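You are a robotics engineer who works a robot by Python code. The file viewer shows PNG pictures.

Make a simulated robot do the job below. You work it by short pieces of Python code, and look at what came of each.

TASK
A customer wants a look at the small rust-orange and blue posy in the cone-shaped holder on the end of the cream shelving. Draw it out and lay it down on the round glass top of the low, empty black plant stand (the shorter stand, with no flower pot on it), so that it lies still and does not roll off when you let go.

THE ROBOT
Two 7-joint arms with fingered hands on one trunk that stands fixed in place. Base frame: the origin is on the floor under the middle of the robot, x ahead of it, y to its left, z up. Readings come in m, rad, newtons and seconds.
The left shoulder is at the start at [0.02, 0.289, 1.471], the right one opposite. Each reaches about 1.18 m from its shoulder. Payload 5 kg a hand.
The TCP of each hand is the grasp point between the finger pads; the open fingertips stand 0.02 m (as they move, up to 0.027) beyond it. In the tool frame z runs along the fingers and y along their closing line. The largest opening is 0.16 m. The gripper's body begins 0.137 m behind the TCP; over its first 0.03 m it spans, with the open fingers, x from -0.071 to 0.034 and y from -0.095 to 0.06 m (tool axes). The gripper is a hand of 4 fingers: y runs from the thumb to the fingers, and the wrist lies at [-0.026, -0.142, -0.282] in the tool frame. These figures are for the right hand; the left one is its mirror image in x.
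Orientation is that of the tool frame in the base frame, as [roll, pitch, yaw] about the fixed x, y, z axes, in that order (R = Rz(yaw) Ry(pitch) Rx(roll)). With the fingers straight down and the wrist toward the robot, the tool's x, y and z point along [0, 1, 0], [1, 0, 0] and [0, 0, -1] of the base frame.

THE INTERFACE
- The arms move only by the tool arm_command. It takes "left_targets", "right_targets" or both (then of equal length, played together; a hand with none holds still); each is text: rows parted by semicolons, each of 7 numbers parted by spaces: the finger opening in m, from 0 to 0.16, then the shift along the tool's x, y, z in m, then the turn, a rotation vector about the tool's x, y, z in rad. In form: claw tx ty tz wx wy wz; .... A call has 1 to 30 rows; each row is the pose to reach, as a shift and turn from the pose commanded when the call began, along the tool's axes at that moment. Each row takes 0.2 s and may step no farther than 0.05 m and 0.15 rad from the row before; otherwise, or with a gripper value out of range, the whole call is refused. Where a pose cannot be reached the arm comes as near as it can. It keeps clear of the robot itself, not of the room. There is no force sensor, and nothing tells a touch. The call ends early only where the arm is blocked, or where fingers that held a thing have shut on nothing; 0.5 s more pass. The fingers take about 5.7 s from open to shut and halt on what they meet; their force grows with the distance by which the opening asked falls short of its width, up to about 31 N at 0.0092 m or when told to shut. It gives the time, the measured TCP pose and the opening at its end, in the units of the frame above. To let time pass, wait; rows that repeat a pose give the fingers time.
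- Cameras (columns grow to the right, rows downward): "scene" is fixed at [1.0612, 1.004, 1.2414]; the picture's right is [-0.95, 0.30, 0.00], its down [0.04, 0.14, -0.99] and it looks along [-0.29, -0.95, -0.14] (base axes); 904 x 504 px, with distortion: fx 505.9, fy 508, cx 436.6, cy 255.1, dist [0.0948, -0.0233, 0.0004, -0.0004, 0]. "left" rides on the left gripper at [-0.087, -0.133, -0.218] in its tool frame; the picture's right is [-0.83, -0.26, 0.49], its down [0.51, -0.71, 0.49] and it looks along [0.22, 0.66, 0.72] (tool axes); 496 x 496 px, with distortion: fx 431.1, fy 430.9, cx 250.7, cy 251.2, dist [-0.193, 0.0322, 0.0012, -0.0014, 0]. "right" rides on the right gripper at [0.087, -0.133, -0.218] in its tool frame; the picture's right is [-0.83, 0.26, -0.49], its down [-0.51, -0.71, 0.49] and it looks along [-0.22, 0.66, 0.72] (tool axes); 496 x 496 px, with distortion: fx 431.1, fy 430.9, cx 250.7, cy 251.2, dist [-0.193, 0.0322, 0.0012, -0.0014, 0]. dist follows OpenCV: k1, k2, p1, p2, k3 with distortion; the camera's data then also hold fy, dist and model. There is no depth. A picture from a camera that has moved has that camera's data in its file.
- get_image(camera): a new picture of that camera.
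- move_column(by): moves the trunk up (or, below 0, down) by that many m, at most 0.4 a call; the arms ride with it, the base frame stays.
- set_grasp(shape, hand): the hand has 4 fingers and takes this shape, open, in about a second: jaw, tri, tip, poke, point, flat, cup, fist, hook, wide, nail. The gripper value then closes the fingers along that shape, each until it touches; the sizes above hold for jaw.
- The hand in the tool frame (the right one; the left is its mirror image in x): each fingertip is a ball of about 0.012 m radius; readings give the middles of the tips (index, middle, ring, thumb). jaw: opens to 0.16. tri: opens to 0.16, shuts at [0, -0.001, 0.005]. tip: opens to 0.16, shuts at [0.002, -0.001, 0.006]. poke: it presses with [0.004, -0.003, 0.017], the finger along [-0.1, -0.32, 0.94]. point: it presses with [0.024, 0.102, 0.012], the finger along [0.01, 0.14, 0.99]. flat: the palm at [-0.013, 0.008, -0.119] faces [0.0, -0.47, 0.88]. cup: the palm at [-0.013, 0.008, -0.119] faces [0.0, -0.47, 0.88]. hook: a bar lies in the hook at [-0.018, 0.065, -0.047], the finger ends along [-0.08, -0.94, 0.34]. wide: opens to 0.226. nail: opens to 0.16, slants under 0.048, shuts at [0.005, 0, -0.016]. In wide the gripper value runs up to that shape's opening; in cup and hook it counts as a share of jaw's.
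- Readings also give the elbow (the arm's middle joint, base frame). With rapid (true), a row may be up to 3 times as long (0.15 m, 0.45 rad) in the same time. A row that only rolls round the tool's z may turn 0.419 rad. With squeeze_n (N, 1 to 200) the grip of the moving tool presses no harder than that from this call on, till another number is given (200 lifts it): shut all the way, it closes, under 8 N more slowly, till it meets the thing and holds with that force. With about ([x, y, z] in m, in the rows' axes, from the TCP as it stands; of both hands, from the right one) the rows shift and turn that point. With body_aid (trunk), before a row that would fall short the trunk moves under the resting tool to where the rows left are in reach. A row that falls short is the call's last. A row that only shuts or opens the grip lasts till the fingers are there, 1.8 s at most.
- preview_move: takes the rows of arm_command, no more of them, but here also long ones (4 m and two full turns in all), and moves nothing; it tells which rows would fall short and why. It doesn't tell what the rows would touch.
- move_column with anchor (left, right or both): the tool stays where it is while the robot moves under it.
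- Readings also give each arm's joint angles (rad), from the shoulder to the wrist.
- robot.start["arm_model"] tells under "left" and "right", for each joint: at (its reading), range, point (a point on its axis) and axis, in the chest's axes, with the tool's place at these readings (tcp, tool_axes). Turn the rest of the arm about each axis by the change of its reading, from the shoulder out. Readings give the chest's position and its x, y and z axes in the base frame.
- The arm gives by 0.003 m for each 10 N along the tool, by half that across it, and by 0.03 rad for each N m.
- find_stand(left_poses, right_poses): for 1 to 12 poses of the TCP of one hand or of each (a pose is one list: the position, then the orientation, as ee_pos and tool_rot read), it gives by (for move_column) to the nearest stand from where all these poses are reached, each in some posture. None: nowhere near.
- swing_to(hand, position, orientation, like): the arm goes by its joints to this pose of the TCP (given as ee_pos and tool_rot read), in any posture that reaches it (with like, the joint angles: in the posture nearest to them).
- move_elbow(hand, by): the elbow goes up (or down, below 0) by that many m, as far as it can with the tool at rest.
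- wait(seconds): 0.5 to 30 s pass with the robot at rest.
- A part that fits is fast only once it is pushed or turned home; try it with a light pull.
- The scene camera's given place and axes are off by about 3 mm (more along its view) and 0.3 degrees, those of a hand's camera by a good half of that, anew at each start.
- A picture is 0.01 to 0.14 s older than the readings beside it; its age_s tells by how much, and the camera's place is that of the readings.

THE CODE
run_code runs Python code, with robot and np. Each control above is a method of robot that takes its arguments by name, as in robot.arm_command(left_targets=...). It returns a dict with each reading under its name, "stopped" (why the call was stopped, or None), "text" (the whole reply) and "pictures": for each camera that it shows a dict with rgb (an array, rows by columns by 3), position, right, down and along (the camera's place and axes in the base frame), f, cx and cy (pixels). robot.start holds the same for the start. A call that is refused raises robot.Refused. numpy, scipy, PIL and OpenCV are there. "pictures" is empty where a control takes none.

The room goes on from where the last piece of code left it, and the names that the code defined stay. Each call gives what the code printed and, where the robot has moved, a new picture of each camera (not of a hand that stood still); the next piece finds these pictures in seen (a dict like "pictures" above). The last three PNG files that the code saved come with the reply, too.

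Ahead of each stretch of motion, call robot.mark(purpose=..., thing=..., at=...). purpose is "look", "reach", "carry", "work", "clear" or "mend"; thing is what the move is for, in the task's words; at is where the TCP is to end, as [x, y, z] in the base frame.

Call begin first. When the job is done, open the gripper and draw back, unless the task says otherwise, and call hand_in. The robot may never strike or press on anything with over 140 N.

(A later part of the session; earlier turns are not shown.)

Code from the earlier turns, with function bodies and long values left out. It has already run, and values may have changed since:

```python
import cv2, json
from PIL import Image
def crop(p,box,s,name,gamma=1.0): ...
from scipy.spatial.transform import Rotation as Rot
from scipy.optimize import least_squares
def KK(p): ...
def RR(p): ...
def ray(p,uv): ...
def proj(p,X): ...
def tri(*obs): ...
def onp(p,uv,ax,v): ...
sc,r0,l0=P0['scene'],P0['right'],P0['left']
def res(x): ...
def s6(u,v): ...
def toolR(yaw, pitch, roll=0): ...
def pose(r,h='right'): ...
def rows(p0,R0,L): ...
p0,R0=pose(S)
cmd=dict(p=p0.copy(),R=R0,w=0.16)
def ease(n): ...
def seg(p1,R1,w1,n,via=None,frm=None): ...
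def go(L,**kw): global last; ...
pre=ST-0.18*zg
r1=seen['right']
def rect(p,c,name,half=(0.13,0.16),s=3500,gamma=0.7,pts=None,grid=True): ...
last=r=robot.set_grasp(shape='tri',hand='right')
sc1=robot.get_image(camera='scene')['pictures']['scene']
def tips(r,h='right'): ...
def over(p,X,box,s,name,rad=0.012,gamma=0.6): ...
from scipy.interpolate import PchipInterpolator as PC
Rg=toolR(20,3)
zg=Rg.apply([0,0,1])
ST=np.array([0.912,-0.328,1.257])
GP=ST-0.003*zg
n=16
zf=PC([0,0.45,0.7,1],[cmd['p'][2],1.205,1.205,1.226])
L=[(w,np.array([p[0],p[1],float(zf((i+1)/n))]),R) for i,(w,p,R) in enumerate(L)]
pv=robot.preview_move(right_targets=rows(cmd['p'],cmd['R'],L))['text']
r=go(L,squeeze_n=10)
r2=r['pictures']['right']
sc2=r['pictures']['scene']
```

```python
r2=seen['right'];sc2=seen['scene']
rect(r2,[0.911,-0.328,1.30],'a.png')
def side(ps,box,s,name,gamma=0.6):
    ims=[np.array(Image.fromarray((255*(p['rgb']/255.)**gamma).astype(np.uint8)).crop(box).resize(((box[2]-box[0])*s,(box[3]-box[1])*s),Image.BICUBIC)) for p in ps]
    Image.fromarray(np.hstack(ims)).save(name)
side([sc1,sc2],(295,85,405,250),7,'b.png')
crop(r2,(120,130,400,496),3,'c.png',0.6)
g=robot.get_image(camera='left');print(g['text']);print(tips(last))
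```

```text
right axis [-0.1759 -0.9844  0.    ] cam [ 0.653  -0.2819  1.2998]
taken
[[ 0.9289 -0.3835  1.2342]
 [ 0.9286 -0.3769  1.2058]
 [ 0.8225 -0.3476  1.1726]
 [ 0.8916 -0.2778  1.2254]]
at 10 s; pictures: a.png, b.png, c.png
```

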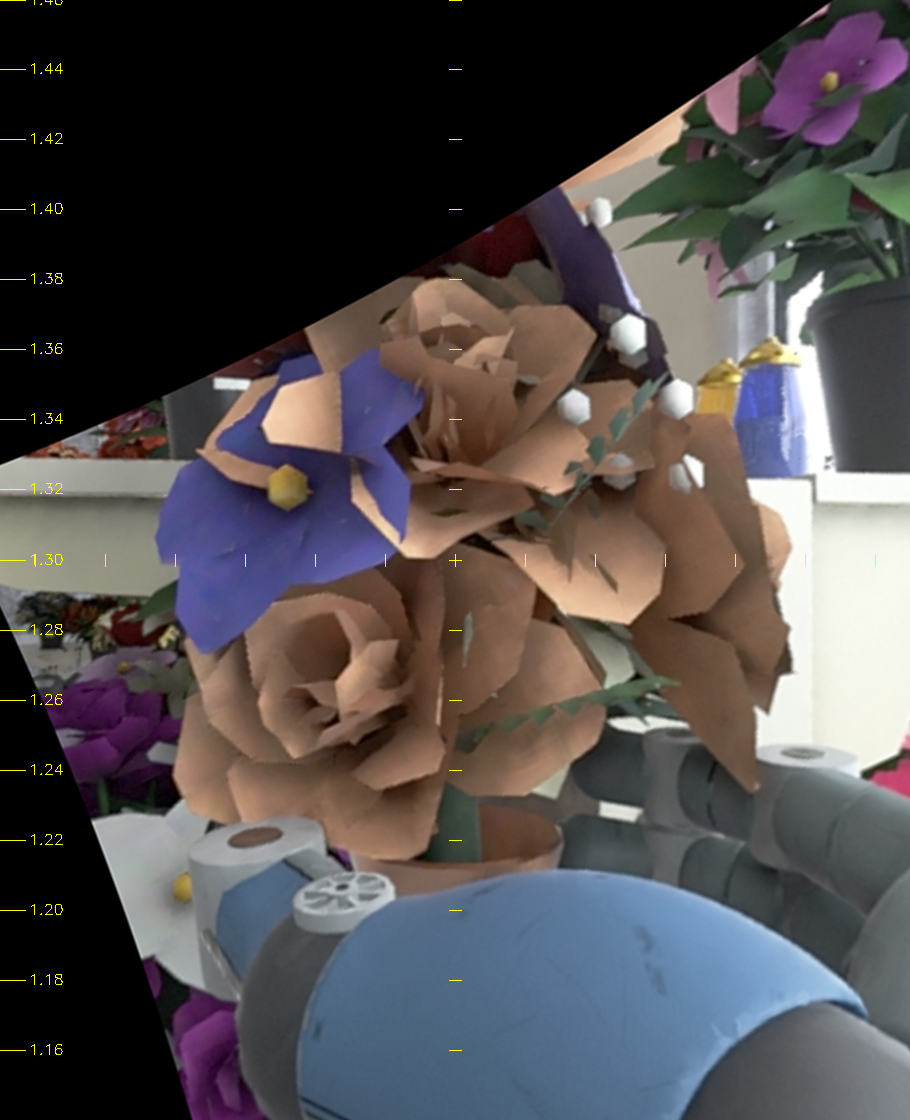

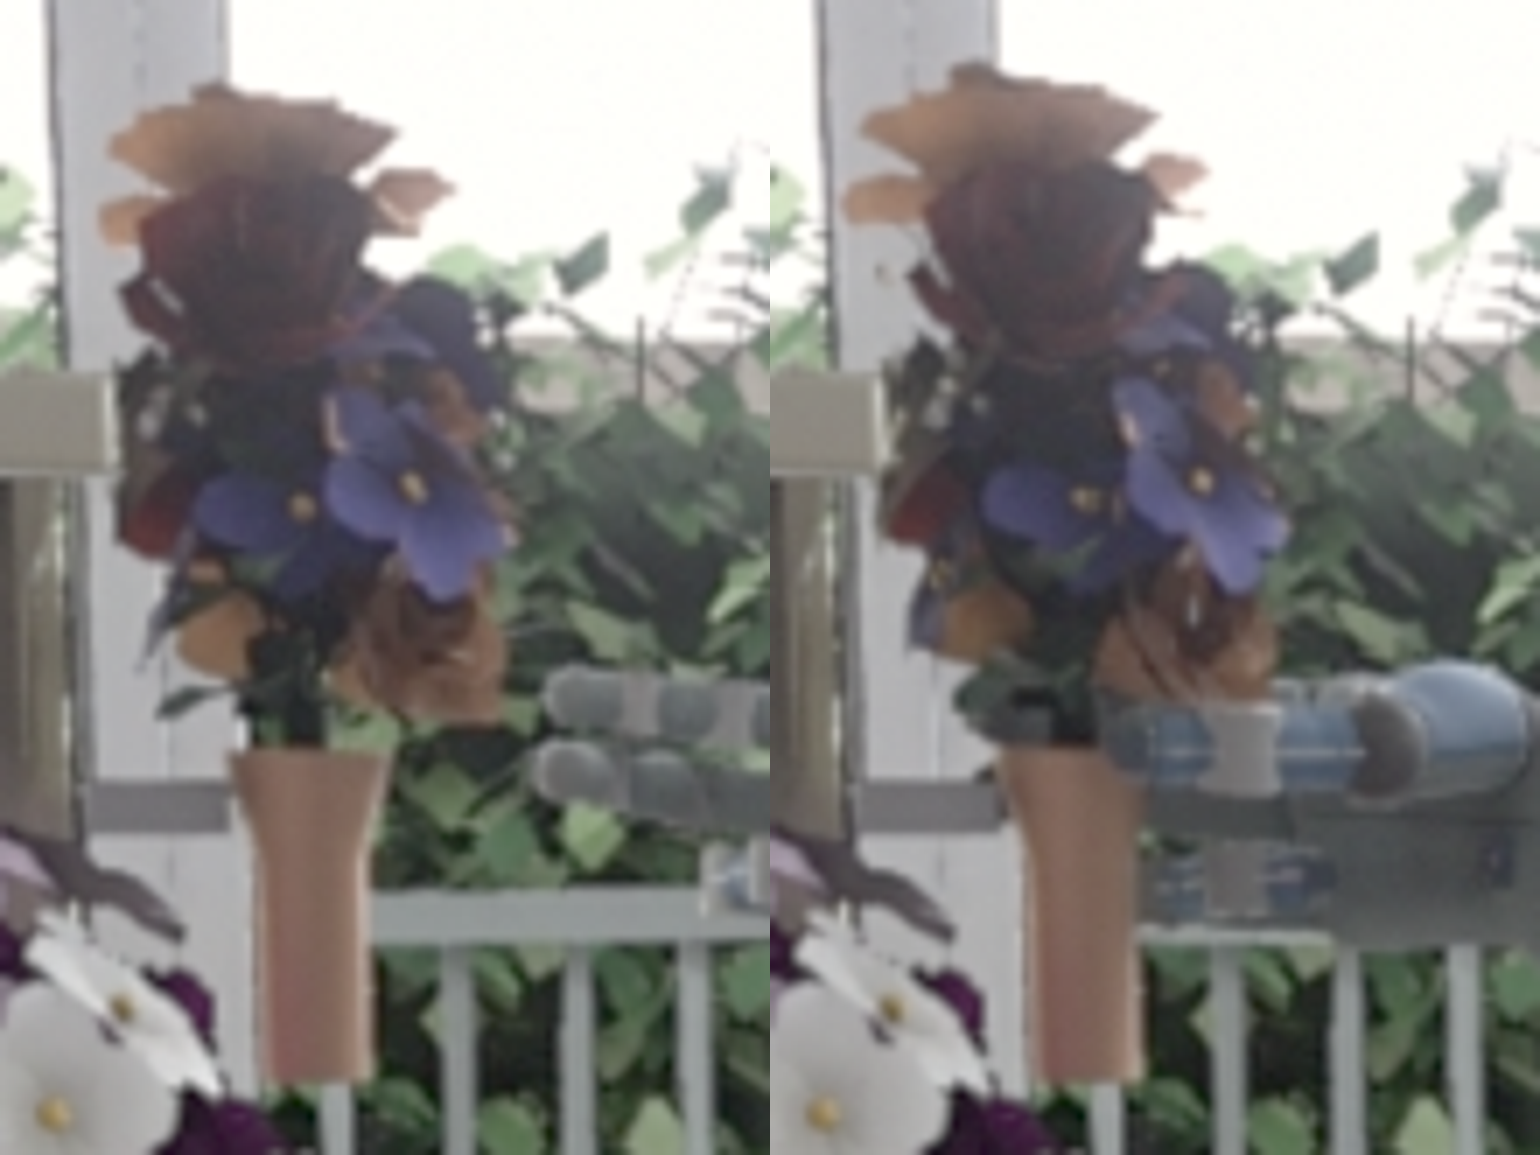

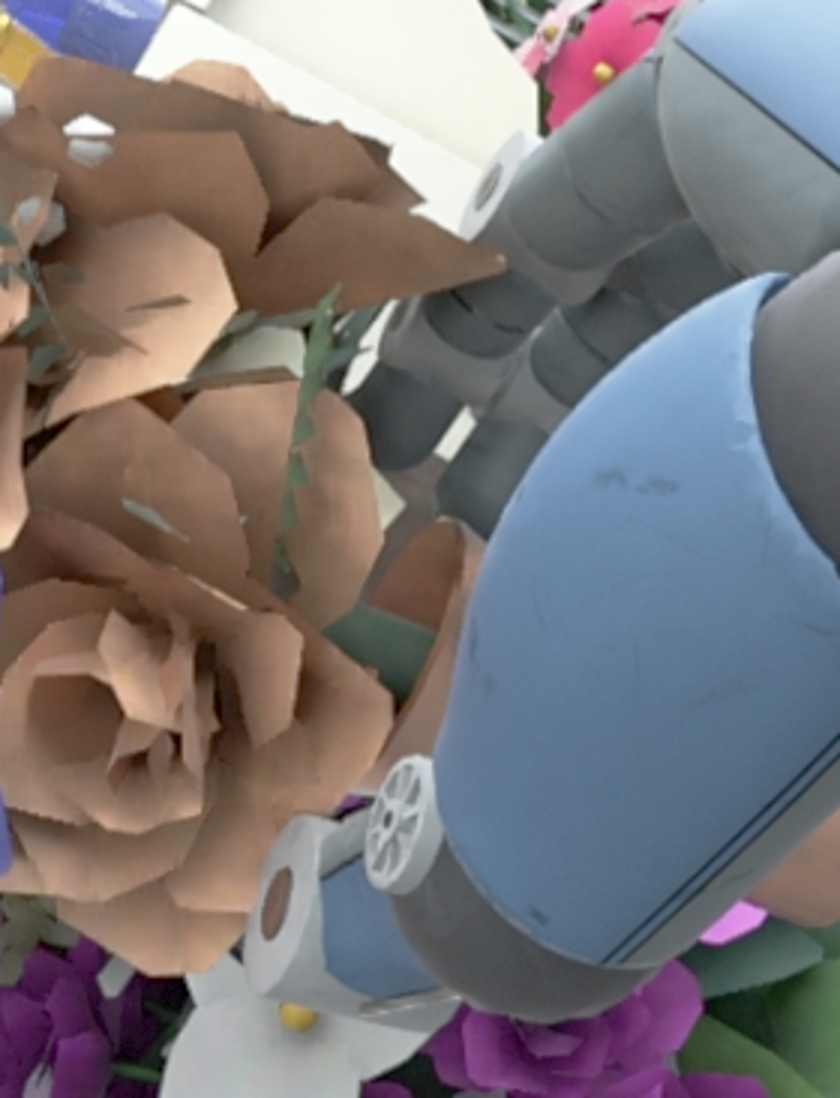

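```python
l2=g['pictures']['left']
side([l0,l2],(376,0,496,230),5,'a.png',0.8)
crop(r1,(0,230,240,496),4,'b.png',0.8)
crop(r2,(0,130,300,470),3,'c.png',0.8)
print(r2['position'], pose(last)[0]+pose(last)[1].apply([0.087,-0.133,-0.218]), cmd['p']+cmd['R'].apply([0.087,-0.133,-0.218]))
print(R0.inv().apply(r0['position']-p0))
```

```text
[ 0.653  -0.2819  1.2998] [ 0.651  -0.2835  1.2999] [ 0.6548 -0.2801  1.3015]
[ 0.0877 -0.1318 -0.2191]
at 10 s; pictures: a.png, b.png, c.png
```

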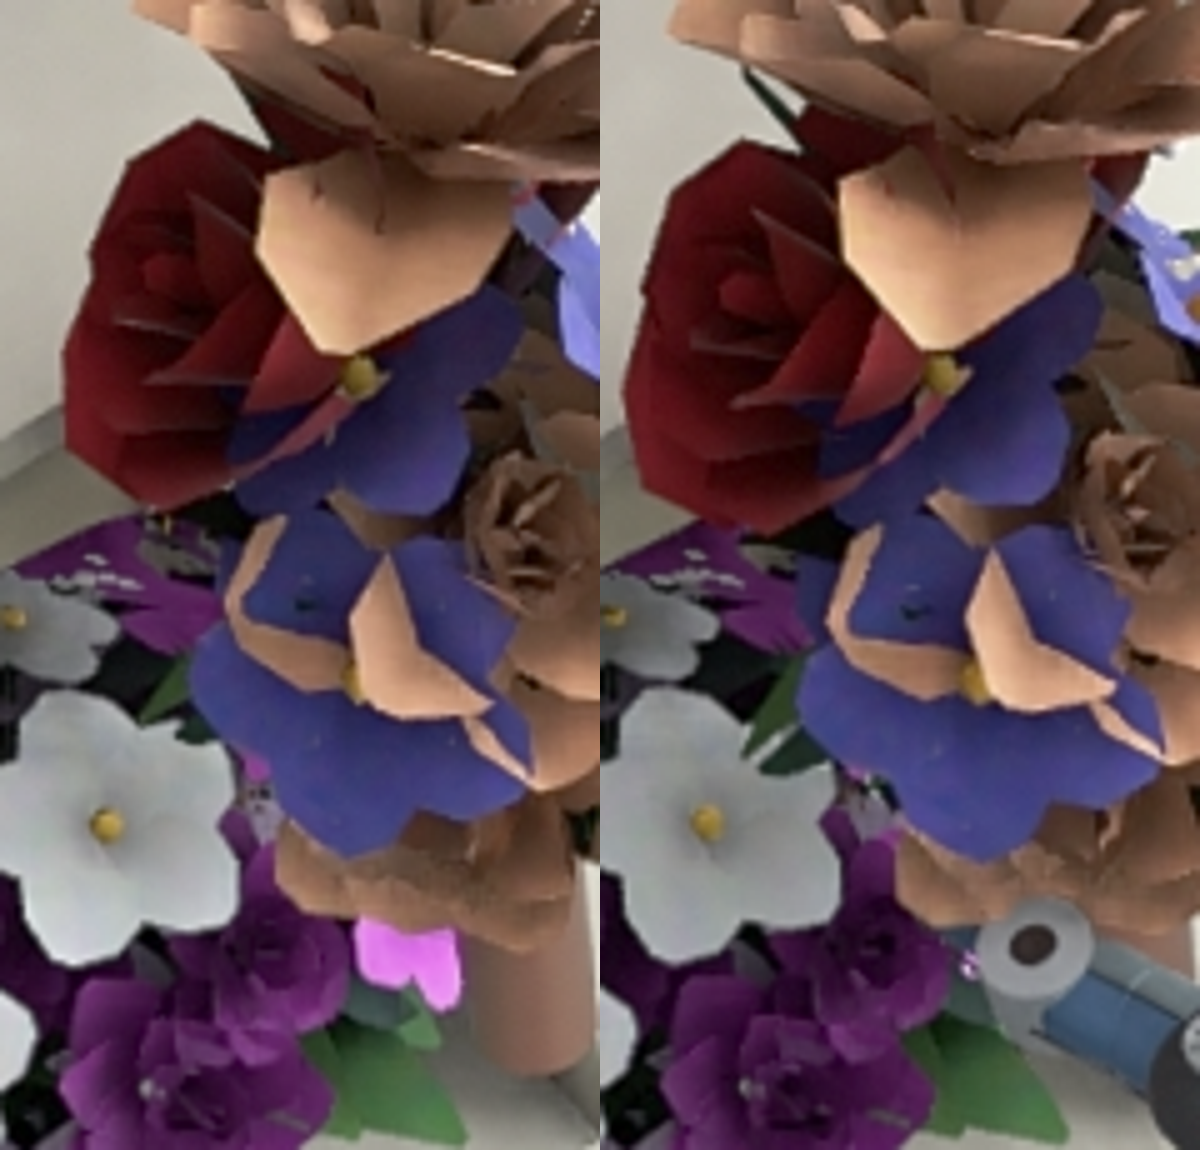

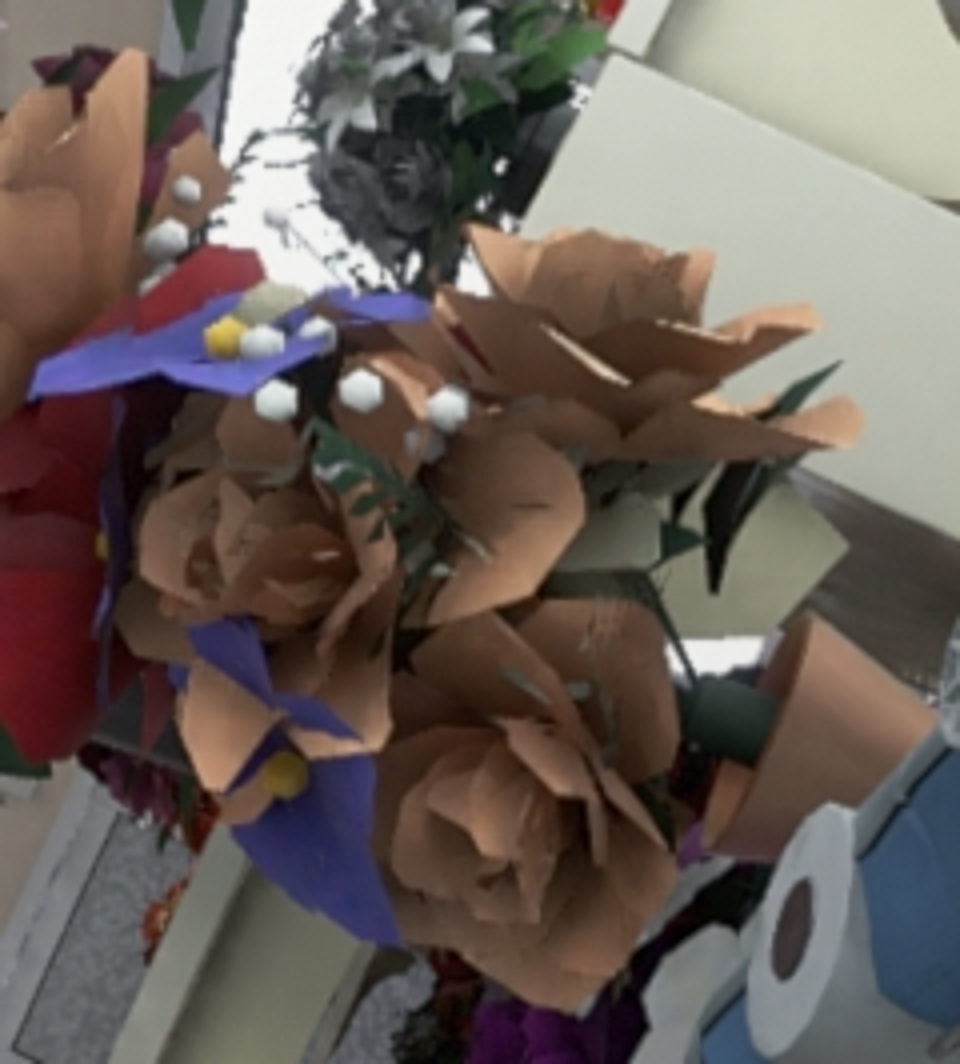

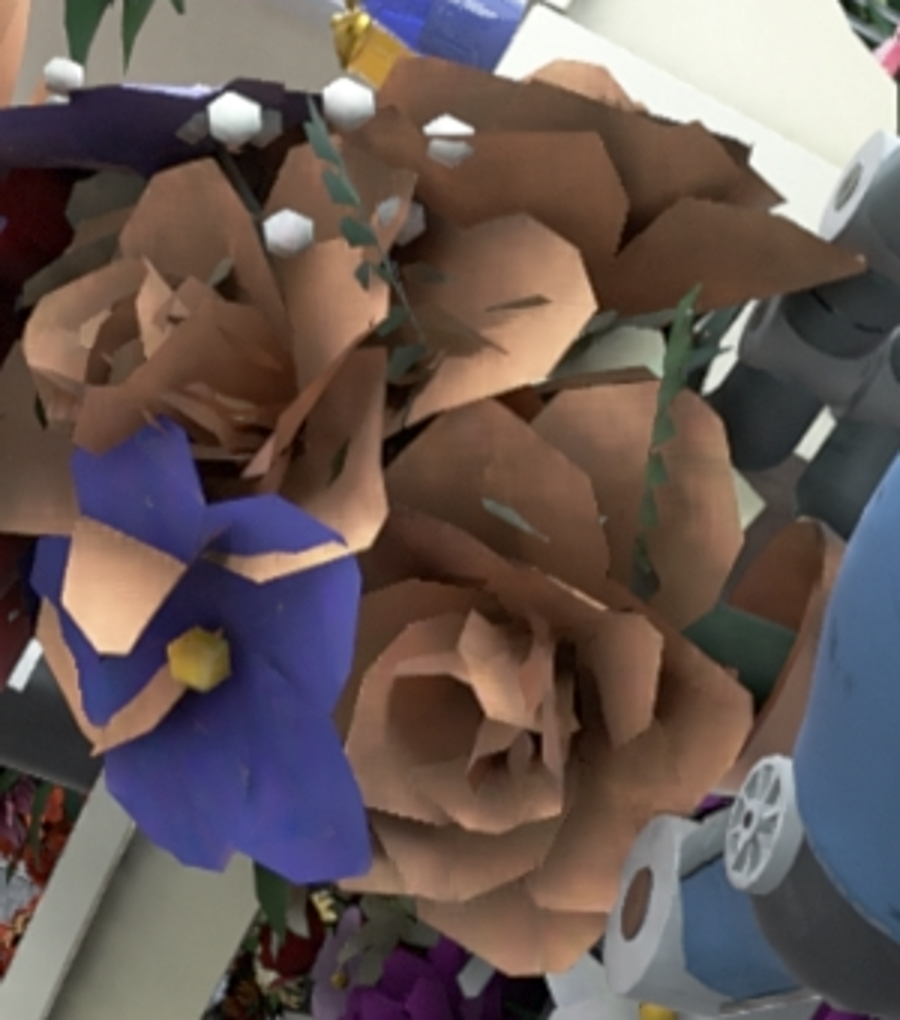

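```python
Rct=R0.as_matrix().T@RR(r0).T; tct=R0.inv().apply(r0['position']-p0)
def hand_from_cam(p):
    R=Rot.from_matrix(RR(p).T@Rct.T); return p['position']-R.apply(tct),R
r2b=robot.get_image(camera='right')['pictures']['right']
for p in (r2,r2b):
    q,R=hand_from_cam(p);print(q,cmd['R'].inv().apply(q-cmd['p']),(cmd['R'].inv()*R).as_rotvec())
q,R=hand_from_cam(r1);print('check',q-pre,(toolR(20,8).inv()*R).as_rotvec())
def cs(p): q=dict(p);q['cy']=p['cy']+2.2;return q
L5=lambda u,v:(376+u/5-.5,v/5-.5); B4=lambda u,v:(u/4-.5,230+v/4-.5); C3=lambda u,v:(u/3-.5,130+v/3-.5); S7=lambda u,v:(295+u/7-.5,85+v/7-.5)
F={'blueC':([(r1,B4(285,775)),(cs(sc1),S7(413,486)),(l0,L5(360,682))],[(r2,C3(199,659)),(cs(sc2),S7(432,481)),(l2,L5(378,685))]),
'blueTop':([(r1,B4(113,545)),(l0,L5(360,376))],[(l2,L5(341,374))]),
'tipP':([(r1,B4(275,728)),(l0,L5(465,720))],[(r2,C3(205,557)),(l2,L5(490,705))]),
'tipQ':([(r1,B4(280,715)),(l0,L5(493,705))],[(r2,C3(187,567)),(l2,L5(516,686))]),
'tipR':([(r1,B4(200,655)),(l0,L5(388,553))],[(r2,C3(80,516)),(l2,L5(392,547))]),
'red':([(l0,L5(168,275)),(cs(sc1),S7(235,250))],[(l2,L5(143,295)),(cs(sc2),S7(255,240))]),
'topPetal':([(l0,L5(330,355)),(cs(sc1),S7(457,188))],[(l2,L5(325,350)),(cs(sc2),S7(440,172))]),
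'Btip':([(r1,B4(862,425)),(r0,(133,69.5))],[(r2,C3(865,263))]),
'blue2':([(cs(sc1),S7(302,507))],[(cs(sc2),S7(312,498))])}
names=list(F);C0=np.array([0.911,-0.328,1.222])
def resid(x):
    Rm=Rot.from_rotvec(x[:3]);t=x[3:6];out=[]
    for i,nm in enumerate(names):
        X=x[6+3*i:9+3*i];Y=Rm.apply(X-C0)+C0+t
        for Z,ob in zip((X,Y),F[nm]):
            for p,uv in ob: out+=list(proj(p,Z)[0]-uv)
        out+=list((X-[0.9,-0.3,1.3])*5)
    return out
f=least_squares(resid,np.r_[np.zeros(6),np.tile([0.9,-0.3,1.3],len(names))],loss='soft_l1')
print('rot deg',np.degrees(f.x[:3]),'t',f.x[3:6],'rms',np.sqrt(np.mean(f.fun**2)))
PF={nm:f.x[6+3*i:9+3*i] for i,nm in enumerate(names)};print(PF)
q,R=hand_from_cam(r2b);print('Btip in tool',R.inv().apply(Rot.from_rotvec(f.x[:3]).apply(PF['Btip']-C0)+C0+f.x[3:6]-q))
```

```text
[ 0.9078 -0.3279  1.222 ] [-0.004  -0.0016 -0.0012] [-0.0052  0.0096  0.0294]
[ 0.9078 -0.3279  1.222 ] [-0.004  -0.0016 -0.0012] [-0.0052  0.0096  0.0294]
check [0.0003 0.0039 0.0031] [ 0.0021  0.002  -0.0017]
rot deg [-2.1848  1.1243  6.7968] t [-0.0017  0.002   0.0032] rms 1.2919745349453517
{'blueC': array([ 0.8763, -0.2804,  1.3143]), 'blueTop': array([ 0.898 , -0.3046,  1.3728]), 'tipP': array([ 0.8483, -0.2915,  1.3175]), 'tipQ': array([ 0.8484, -0.2923,  1.32  ]), 'tipR': array([ 0.8792, -0.2944,  1.3422]), 'red': array([ 0.9337, -0.2849,  1.3927]), 'topPetal': array([ 0.8595, -0.2796,  1.4151]), 'Btip': array([ 0.8634, -0.3963,  1.2345]), 'blue2': array([ 0.9125, -0.3067,  1.3078])}
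Btip in tool [ 0.0244  0.0535 -0.0579]
at 10 s; pictures: none, as the robot has not moved
```

```python
Rg=toolR(12,3); zg=Rg.apply([0,0,1])
AX=np.array([0.911,-0.328,0])
b=AX-0.065*zg; b[2]=1.205; b[1]-=0.004
L=seg(b,Rg,0.115,8)
zf=PC([0,0.4,1],[cmd['p'][2],1.206,1.205])
L=[(w,np.array([p[0],p[1],float(zf((i+1)/8))]),R) for i,(w,p,R) in enumerate(L)]
robot.mark(purpose='mend',thing='rust-orange and blue posy',at=b.tolist())
r=go(L)
if not r['stopped']:
    last=r=robot.set_grasp(shape='wide',hand='right');print(r['right_width'],r['right_fingertips'],r['right_ee_pos']);cmd['w']=0.226
def snap(): return [robot.get_image(camera=c)['pictures'][c] for c in ('scene','right','left')]
sc3,r3,l3=snap()
rect(r3,[0.911,-0.328,1.30],'a.png',half=(0.17,0.16),s=3000)
side([l0,l2,l3],(376,0,496,230),4,'b.png',0.8)
crop(sc,(400,40,530,165),8,'c.png',0.7)
```

```text
stopped None t 12.4 pos [ 0.8474 -0.3456  1.2082] err [-0.0001 -0.0001  0.0032] rot err [ 0.0003 -0.0007 -0.0043] w 0.115
tips [[0.0161, 0.0705, 0.0065], [-0.016, 0.0693, 0.0055], [-0.0449, -0.011, -0.0861], [0.0003, -0.0707, 0.0048]] joints [1.765, 0.428, 0.489, 1.78, 0.066, 1.677, 1.04] elbow [0.4322, -0.4566, 1.5207]
0.2184 [[0.0101, 0.1218, -0.0201], [-0.0189, 0.1222, -0.0184], [-0.0505, 0.1164, -0.0204], [0.0005, -0.1271, -0.0192]] [0.8476, -0.3454, 1.2077]
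right axis [-0.2181 -0.9759  0.    ] cam [ 0.6022 -0.259   1.2836]
at 13 s; pictures: scene, right, a.png, b.png, c.png
```

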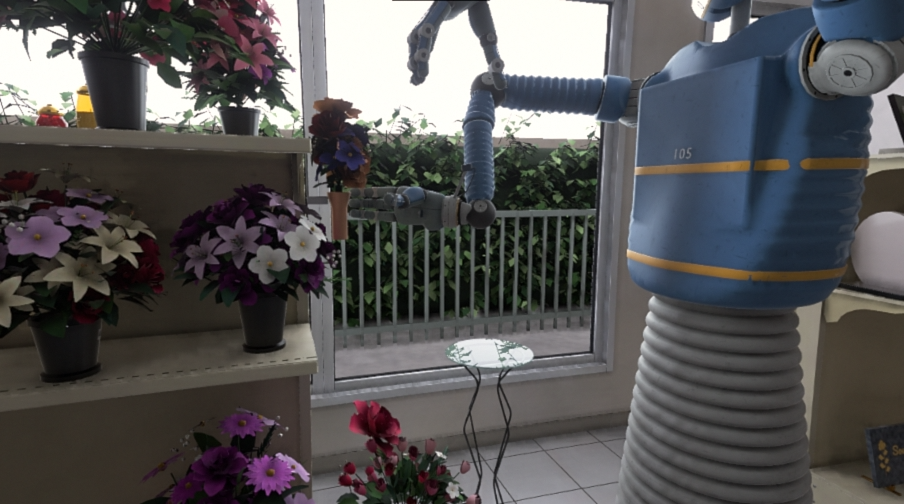

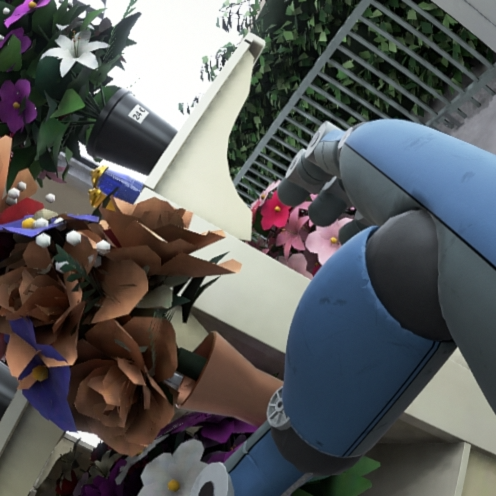

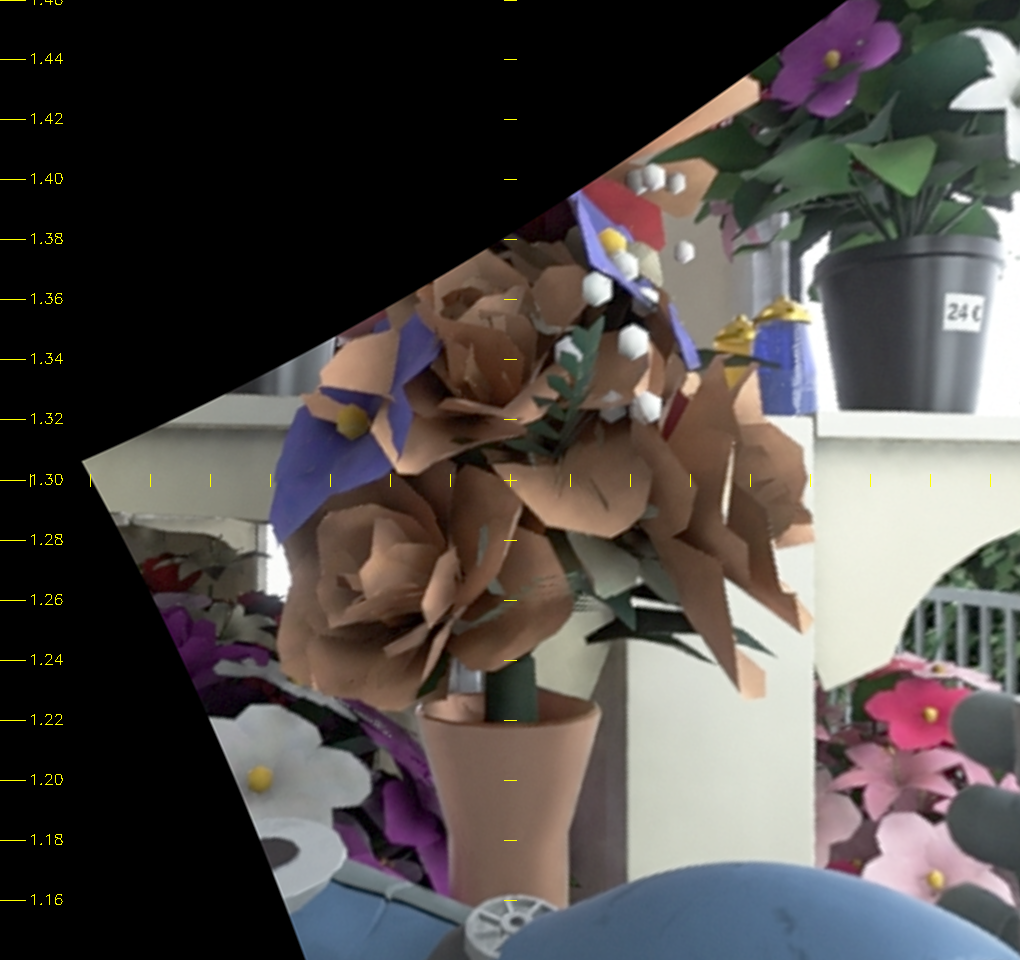

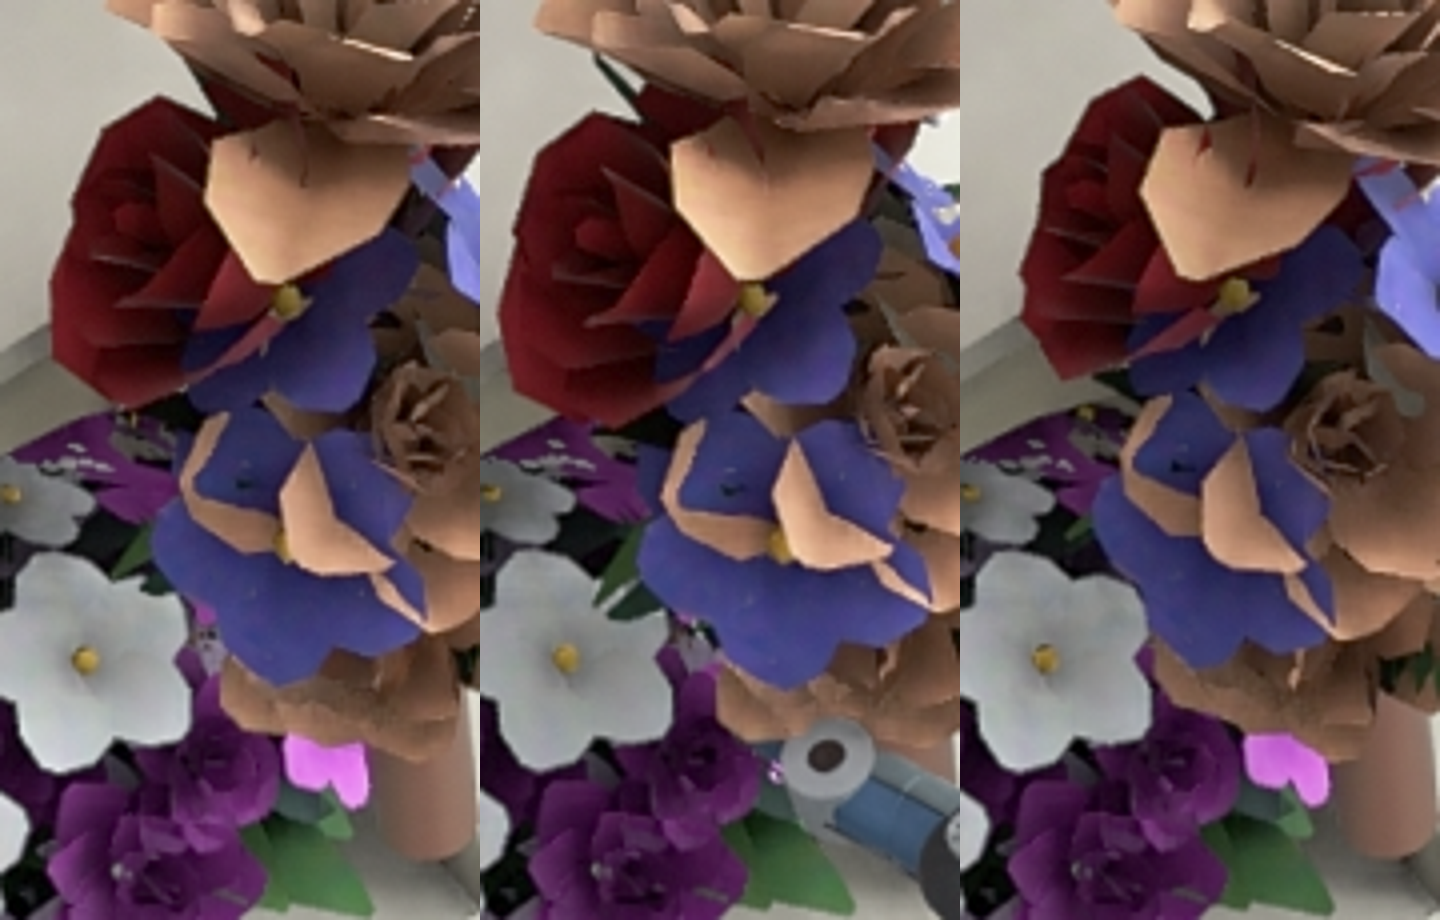

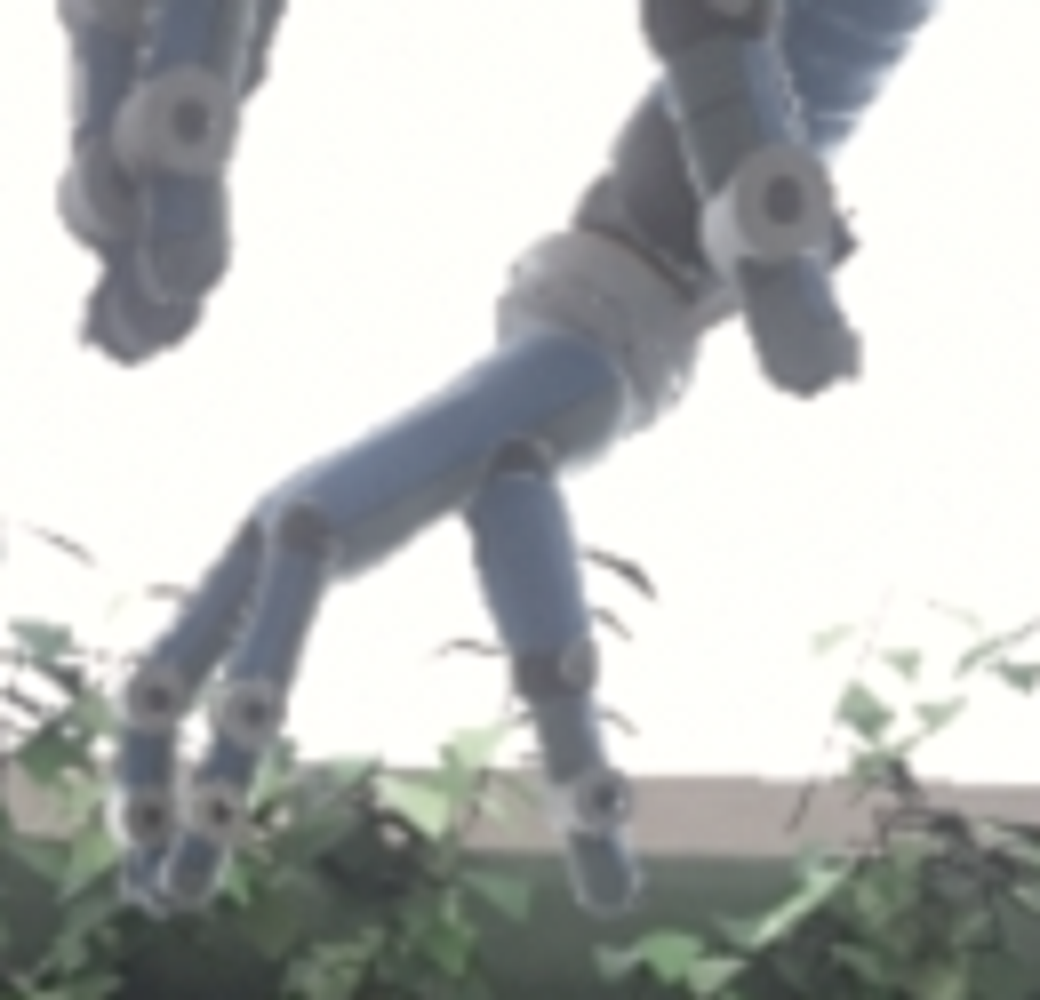

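```python
def tool_pt(uv,x):
    o,d=ray(cs(sc),(400+uv[0]/8-.5,40+uv[1]/8-.5)); o=R0.inv().apply(o-p0); d=R0.inv().apply(d); return o+d*(x-o[0])/d[0]
for n_,uv,x in [('idx tip',(188,878),.011),('idx DIP',(216,808),.024),('idx PIP',(252,712),.028),('idx MCP',(300,525),.03),('palm edge',(335,580),.02),('palm mid',(462,510),.01),('th base',(515,460),.02),('th inner',(490,620),0),('th MCP',(555,670),0),('th DIP',(605,802),.013),('th tip',(606,880),0),('ring DIP',(148,818),-.035),('ring PIP',(160,693),-.035)]:
    print(n_,tool_pt(uv,x))
crop(r3,(0,130,300,470),3,'a.png',0.8)
side([sc1,sc2,sc3],(305,90,380,200),8,'b.png',0.5)
```

```text
idx tip [0.011  0.0951 0.0059]
idx DIP [ 0.024   0.0869 -0.0205]
idx PIP [ 0.028   0.0729 -0.0574]
idx MCP [ 0.03    0.0533 -0.1289]
palm edge [ 0.02    0.0356 -0.1101]
palm mid [ 0.01   -0.0218 -0.1406]
th base [ 0.02   -0.0408 -0.1591]
th inner [ 0.     -0.0377 -0.0998]
th MCP [ 0.     -0.0664 -0.081 ]
th DIP [ 0.013  -0.0841 -0.0275]
th tip [ 0.     -0.0901  0.0028]
ring DIP [-0.035   0.0991 -0.021 ]
ring PIP [-0.035   0.0935 -0.0707]
at 13 s; pictures: a.png, b.png
```

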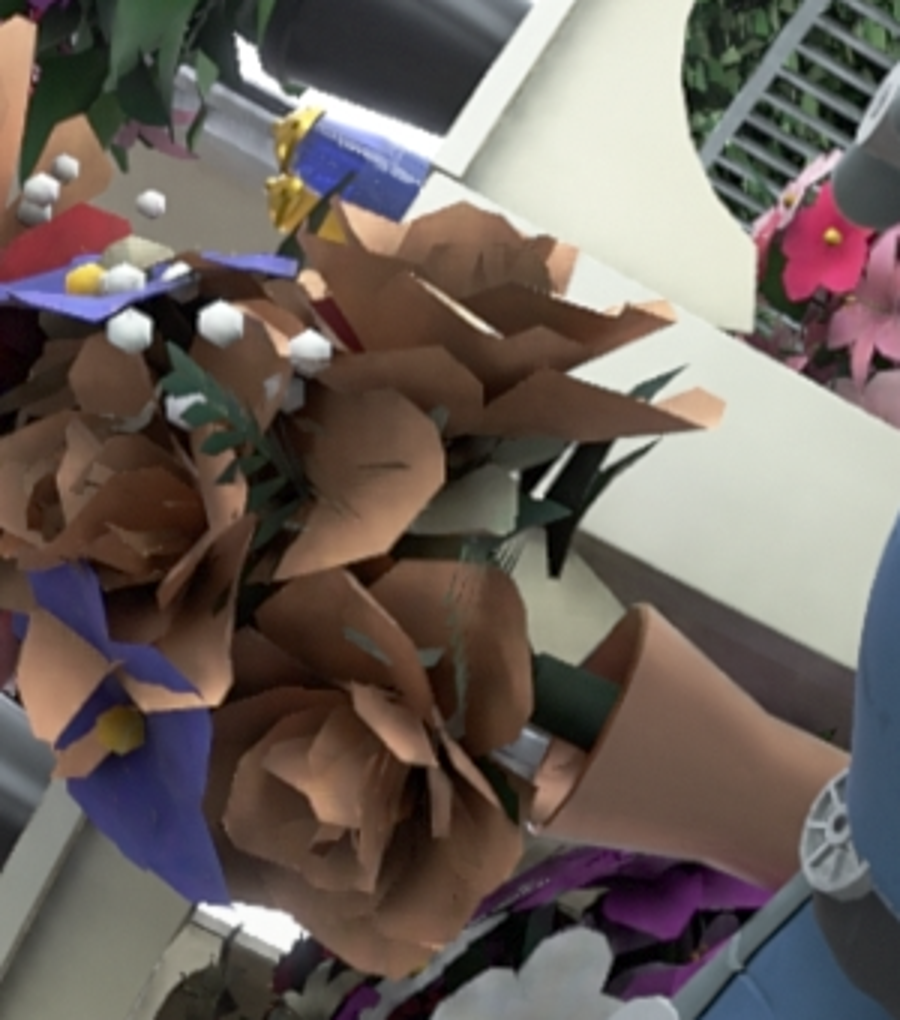

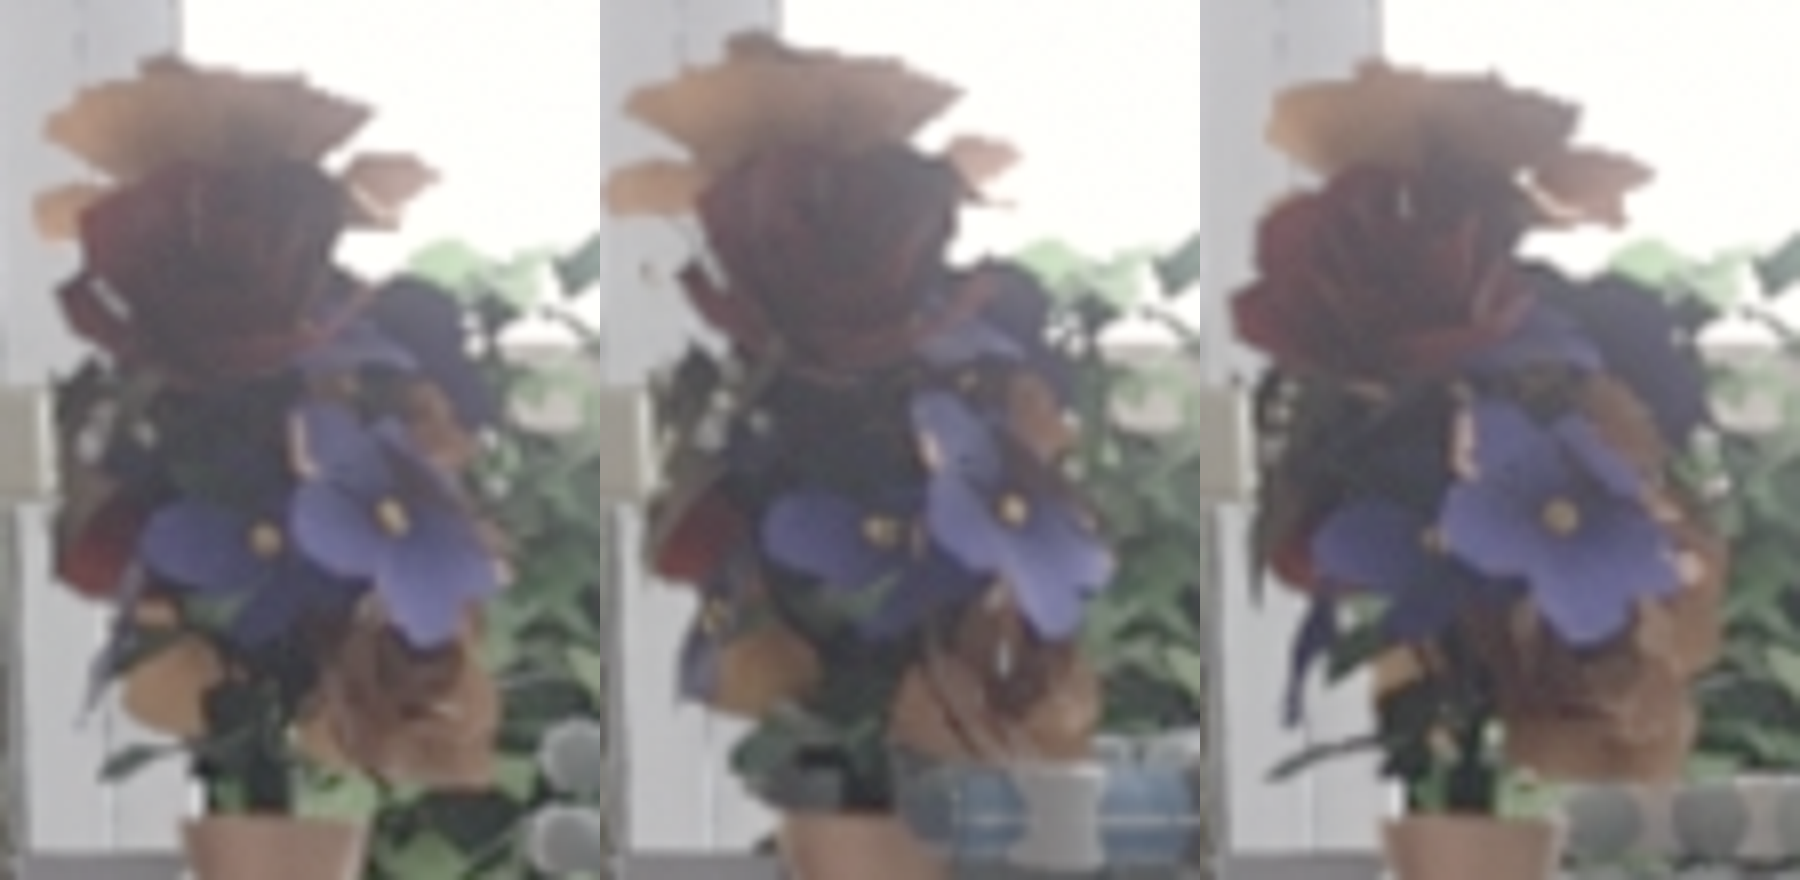

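```python
L4=lambda u,v:(376+(u-960)/4-.5,v/4-.5); S8=lambda u,v:(305+(u%600)/8-.5,90+v/8-.5)
c1,c2,c3=cs(sc1),cs(sc2),cs(sc3)
FF={k:[list(v[0]),list(v[1]),[]] for k,v in F.items()}
FF['blueC'][2]=[(r3,C3(120,730)),(c3,S8(1562,515))]
FF['tipQ'][2]=[(r3,C3(118,665)),(l3,L4(1306,567))]
FF['tipP'][2]=[(r3,C3(112,675)),(l3,L4(1284,577))]
FF['tipR'][2]=[(r3,C3(32,595)),(l3,L4(1240,435))]
FF['blueTop'][2]=[(l3,L4(1234,295))]
FF['red'][2]=[(l3,L4(1085,195))]
FF['topPetal'][2]=[(l3,L4(1195,280)),(c3,S8(1655,172))]
FF['blue2'][2]=[(c3,S8(1437,538))]
FF['Btip']=[[(r1,B4(840,445)),(r0,(124.5,66.5))],[(r2,C3(865,266))],[(r3,C3(707,427))]]
FF['Btip2']=[[(r1,B4(820,325)),(r0,(156.5,62.5))],[(r2,C3(783,203))],[(r3,C3(675,318))]]
FF['w1']=[[(r1,B4(277,401))],[(r2,C3(235,118))],[(r3,C3(130,331))]]
FF['w2']=[[(r1,B4(361,390))],[(r2,C3(348,101))],[(r3,C3(220,323))]]
FF['w3']=[[(r1,B4(447,408)),(r0,(116,11))],[(r2,C3(449,138))],[(r3,C3(309,351))]]
FF['blueLow']=[[(r1,B4(400,945)),(c1,S8(430,645))],[(r2,C3(368,876)),(c2,S8(1062,638))],[(r3,C3(226,903)),(c3,S8(1590,645))]]
FF['frontPetal']=[[(r1,B4(583,515))],[(r2,C3(597,310))],[(r3,C3(444,475))]]
FF['Btop']=[[(r1,B4(600,230))],[(r2,C3(570,62))],[(r3,C3(465,203))]]
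FF['Bside']=[[(r1,B4(715,255))],[(r2,C3(752,148))],[(r3,C3(555,240))]]
FF['Bup']=[[(r1,B4(440,290))],[(r2,C3(405,58))],[(r3,C3(303,237))]]
nm_=list(FF)
def resid(x):
    out=[];T=[(Rot.identity(),np.zeros(3)),(Rot.from_rotvec(x[:3]),x[3:6]),(Rot.from_rotvec(x[6:9]),x[9:12])]
    for i,nm in enumerate(nm_):
        X=x[12+3*i:15+3*i]
        for (Rm,t),ob in zip(T,FF[nm]):
            for p,uv in ob: out+=list(proj(p,Rm.apply(X-C0)+C0+t)[0]-uv)
        out+=list((X-[0.9,-0.33,1.3])*5)
    out+=list(x[9:12]*500)
    return out
f=least_squares(resid,np.r_[np.zeros(12),np.tile([0.9,-0.33,1.3],len(nm_))],loss='soft_l1')
print(np.degrees(f.x[:3]),f.x[3:6],np.degrees(f.x[6:9]),f.x[9:12],np.sqrt(np.mean(f.fun**2)))
PF={nm:f.x[12+3*i:15+3*i]-C0 for i,nm in enumerate(nm_)}
R3=Rot.from_rotvec(f.x[6:9]);t3=f.x[9:12];R2_=Rot.from_rotvec(f.x[:3]);t2=f.x[3:6]
im=np.full((1000,1000,3),255,np.uint8); T=lambda X:(int(500-(X[1]-C0[1])*3000),int(450-(X[0]-C0[0])*3000))
for k,v in PF.items():
    X=R3.apply(v)+C0+t3;print(k,X);cv2.circle(im,T(X),4,(200,0,0),-1);cv2.putText(im,k+' %.2f'%X[2],T(X),0,0.45,(0,0,0),1)
def line(p,uv,Rm,t,col):
    o,d=ray(p,uv);s=(C0-o)@d;A=[R3.apply(Rm.inv().apply(o+d*(s+e)-C0-t))+C0+t3 for e in(-.2,.2)];cv2.line(im,T(A[0]),T(A[1]),col,1)
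I=Rot.identity();Z=np.zeros(3)
for p,uv,Rm,t in [(c1,S8(55,560),I,Z),(c1,S8(512,570),I,Z),(c2,S8(648,540),R2_,t2),(c2,S8(1115,570),R2_,t2),(c3,S8(1250,540),R3,t3),(c3,S8(1728,570),R3,t3),
 (r1,B4(715,255),I,Z),(r1,B4(370,940),I,Z),(r2,C3(752,148),R2_,t2),(r2,C3(200,868),R2_,t2),(r3,C3(578,247),R3,t3),(r3,C3(200,900),R3,t3),(r0,(184,18),I,Z),(r0,(58,12),I,Z),(l0,L5(190,680),I,Z),(l3,L4(1095,515),R3,t3)]: line(p,uv,Rm,t,(0,150,0))
cv2.circle(im,T(C0),25,(0,0,255),1)
Image.fromarray(im).save('a.png'); topim=im
```

```text
[-1.649   1.0231  7.7878] [-0.0004  0.0037  0.0024] [ -0.6386  -1.4846 -11.1517] [ 0.0015 -0.001   0.0025] 2.4628856628914533
blueC [ 0.8855 -0.2743  1.3156]
blueTop [ 0.9002 -0.3013  1.3746]
tipP [ 0.856  -0.2798  1.3183]
tipQ [ 0.8562 -0.2822  1.3189]
tipR [ 0.8844 -0.2882  1.344 ]
red [ 0.9388 -0.2879  1.3959]
topPetal [ 0.8668 -0.2699  1.4154]
Btip [ 0.8408 -0.3766  1.2399]
blue2 [ 0.9222 -0.2917  1.3088]
Btip2 [ 0.8665 -0.4102  1.2529]
w1 [ 0.8263 -0.3311  1.343 ]
w2 [ 0.8207 -0.3386  1.3292]
w3 [ 0.8241 -0.3437  1.314 ]
blueLow [ 0.8815 -0.254   1.279 ]
frontPetal [ 0.843  -0.3412  1.2821]
Btop [ 0.8492 -0.4002  1.3063]
Bside [ 0.8759 -0.4189  1.2823]
Bup [ 0.8363 -0.3681  1.3291]
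at 13 s; pictures: a.png
```

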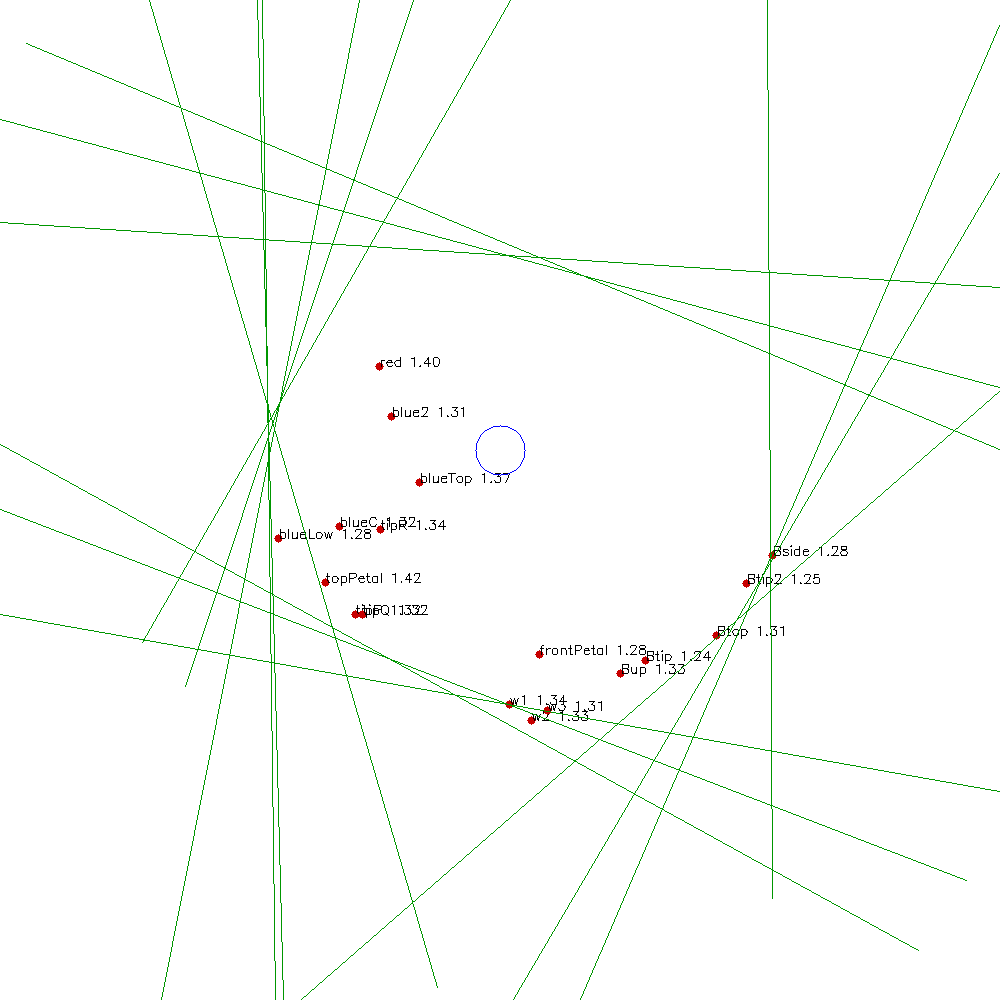

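```python
Rg=toolR(2,0); GP=np.array([0.894,-0.336,1.307])
L=seg(GP,Rg,0.205,10,via=[0.858,-0.34,1.29])
pv=robot.preview_move(right_targets=rows(cmd['p'],cmd['R'],L))['text'];print(pv)
robot.mark(purpose='reach',thing='rust-orange and blue posy',at=GP.tolist())
r=go(L)
sc4,r4,l4=snap()
rect(r4,[0.9,-0.332,1.31],'a.png',half=(0.17,0.16),s=3000)
side([l3,l4],(346,0,496,230),4,'b.png',0.8)
side([sc3,sc4],(295,85,405,250),6,'c.png')
```

```text
every row is in reach
right fingertips at the last pose, as now bent (base frame): [[0.878, -0.459, 1.321], [0.878, -0.459, 1.291], [0.876, -0.454, 1.262], [0.869, -0.21, 1.31]]
stopped None t 16.0 pos [ 0.8936 -0.3361  1.3094] err [-0.0004 -0.0001  0.0024] rot err [-0.0043  0.0038  0.0004] w 0.2091
tips [[0.0097, 0.1163, -0.0117], [-0.0182, 0.1161, -0.0114], [-0.0492, 0.1157, -0.0166], [-0.0008, -0.1185, -0.0115]] joints [1.904, 0.38, 0.628, 1.728, 0.36, 1.653, 0.831] elbow [0.4268, -0.4365, 1.5842]
right axis [-0.4753 -0.8798  0.    ] cam [ 0.671  -0.2083  1.3963]
at 16 s; pictures: scene, right, a.png, b.png, c.png
```

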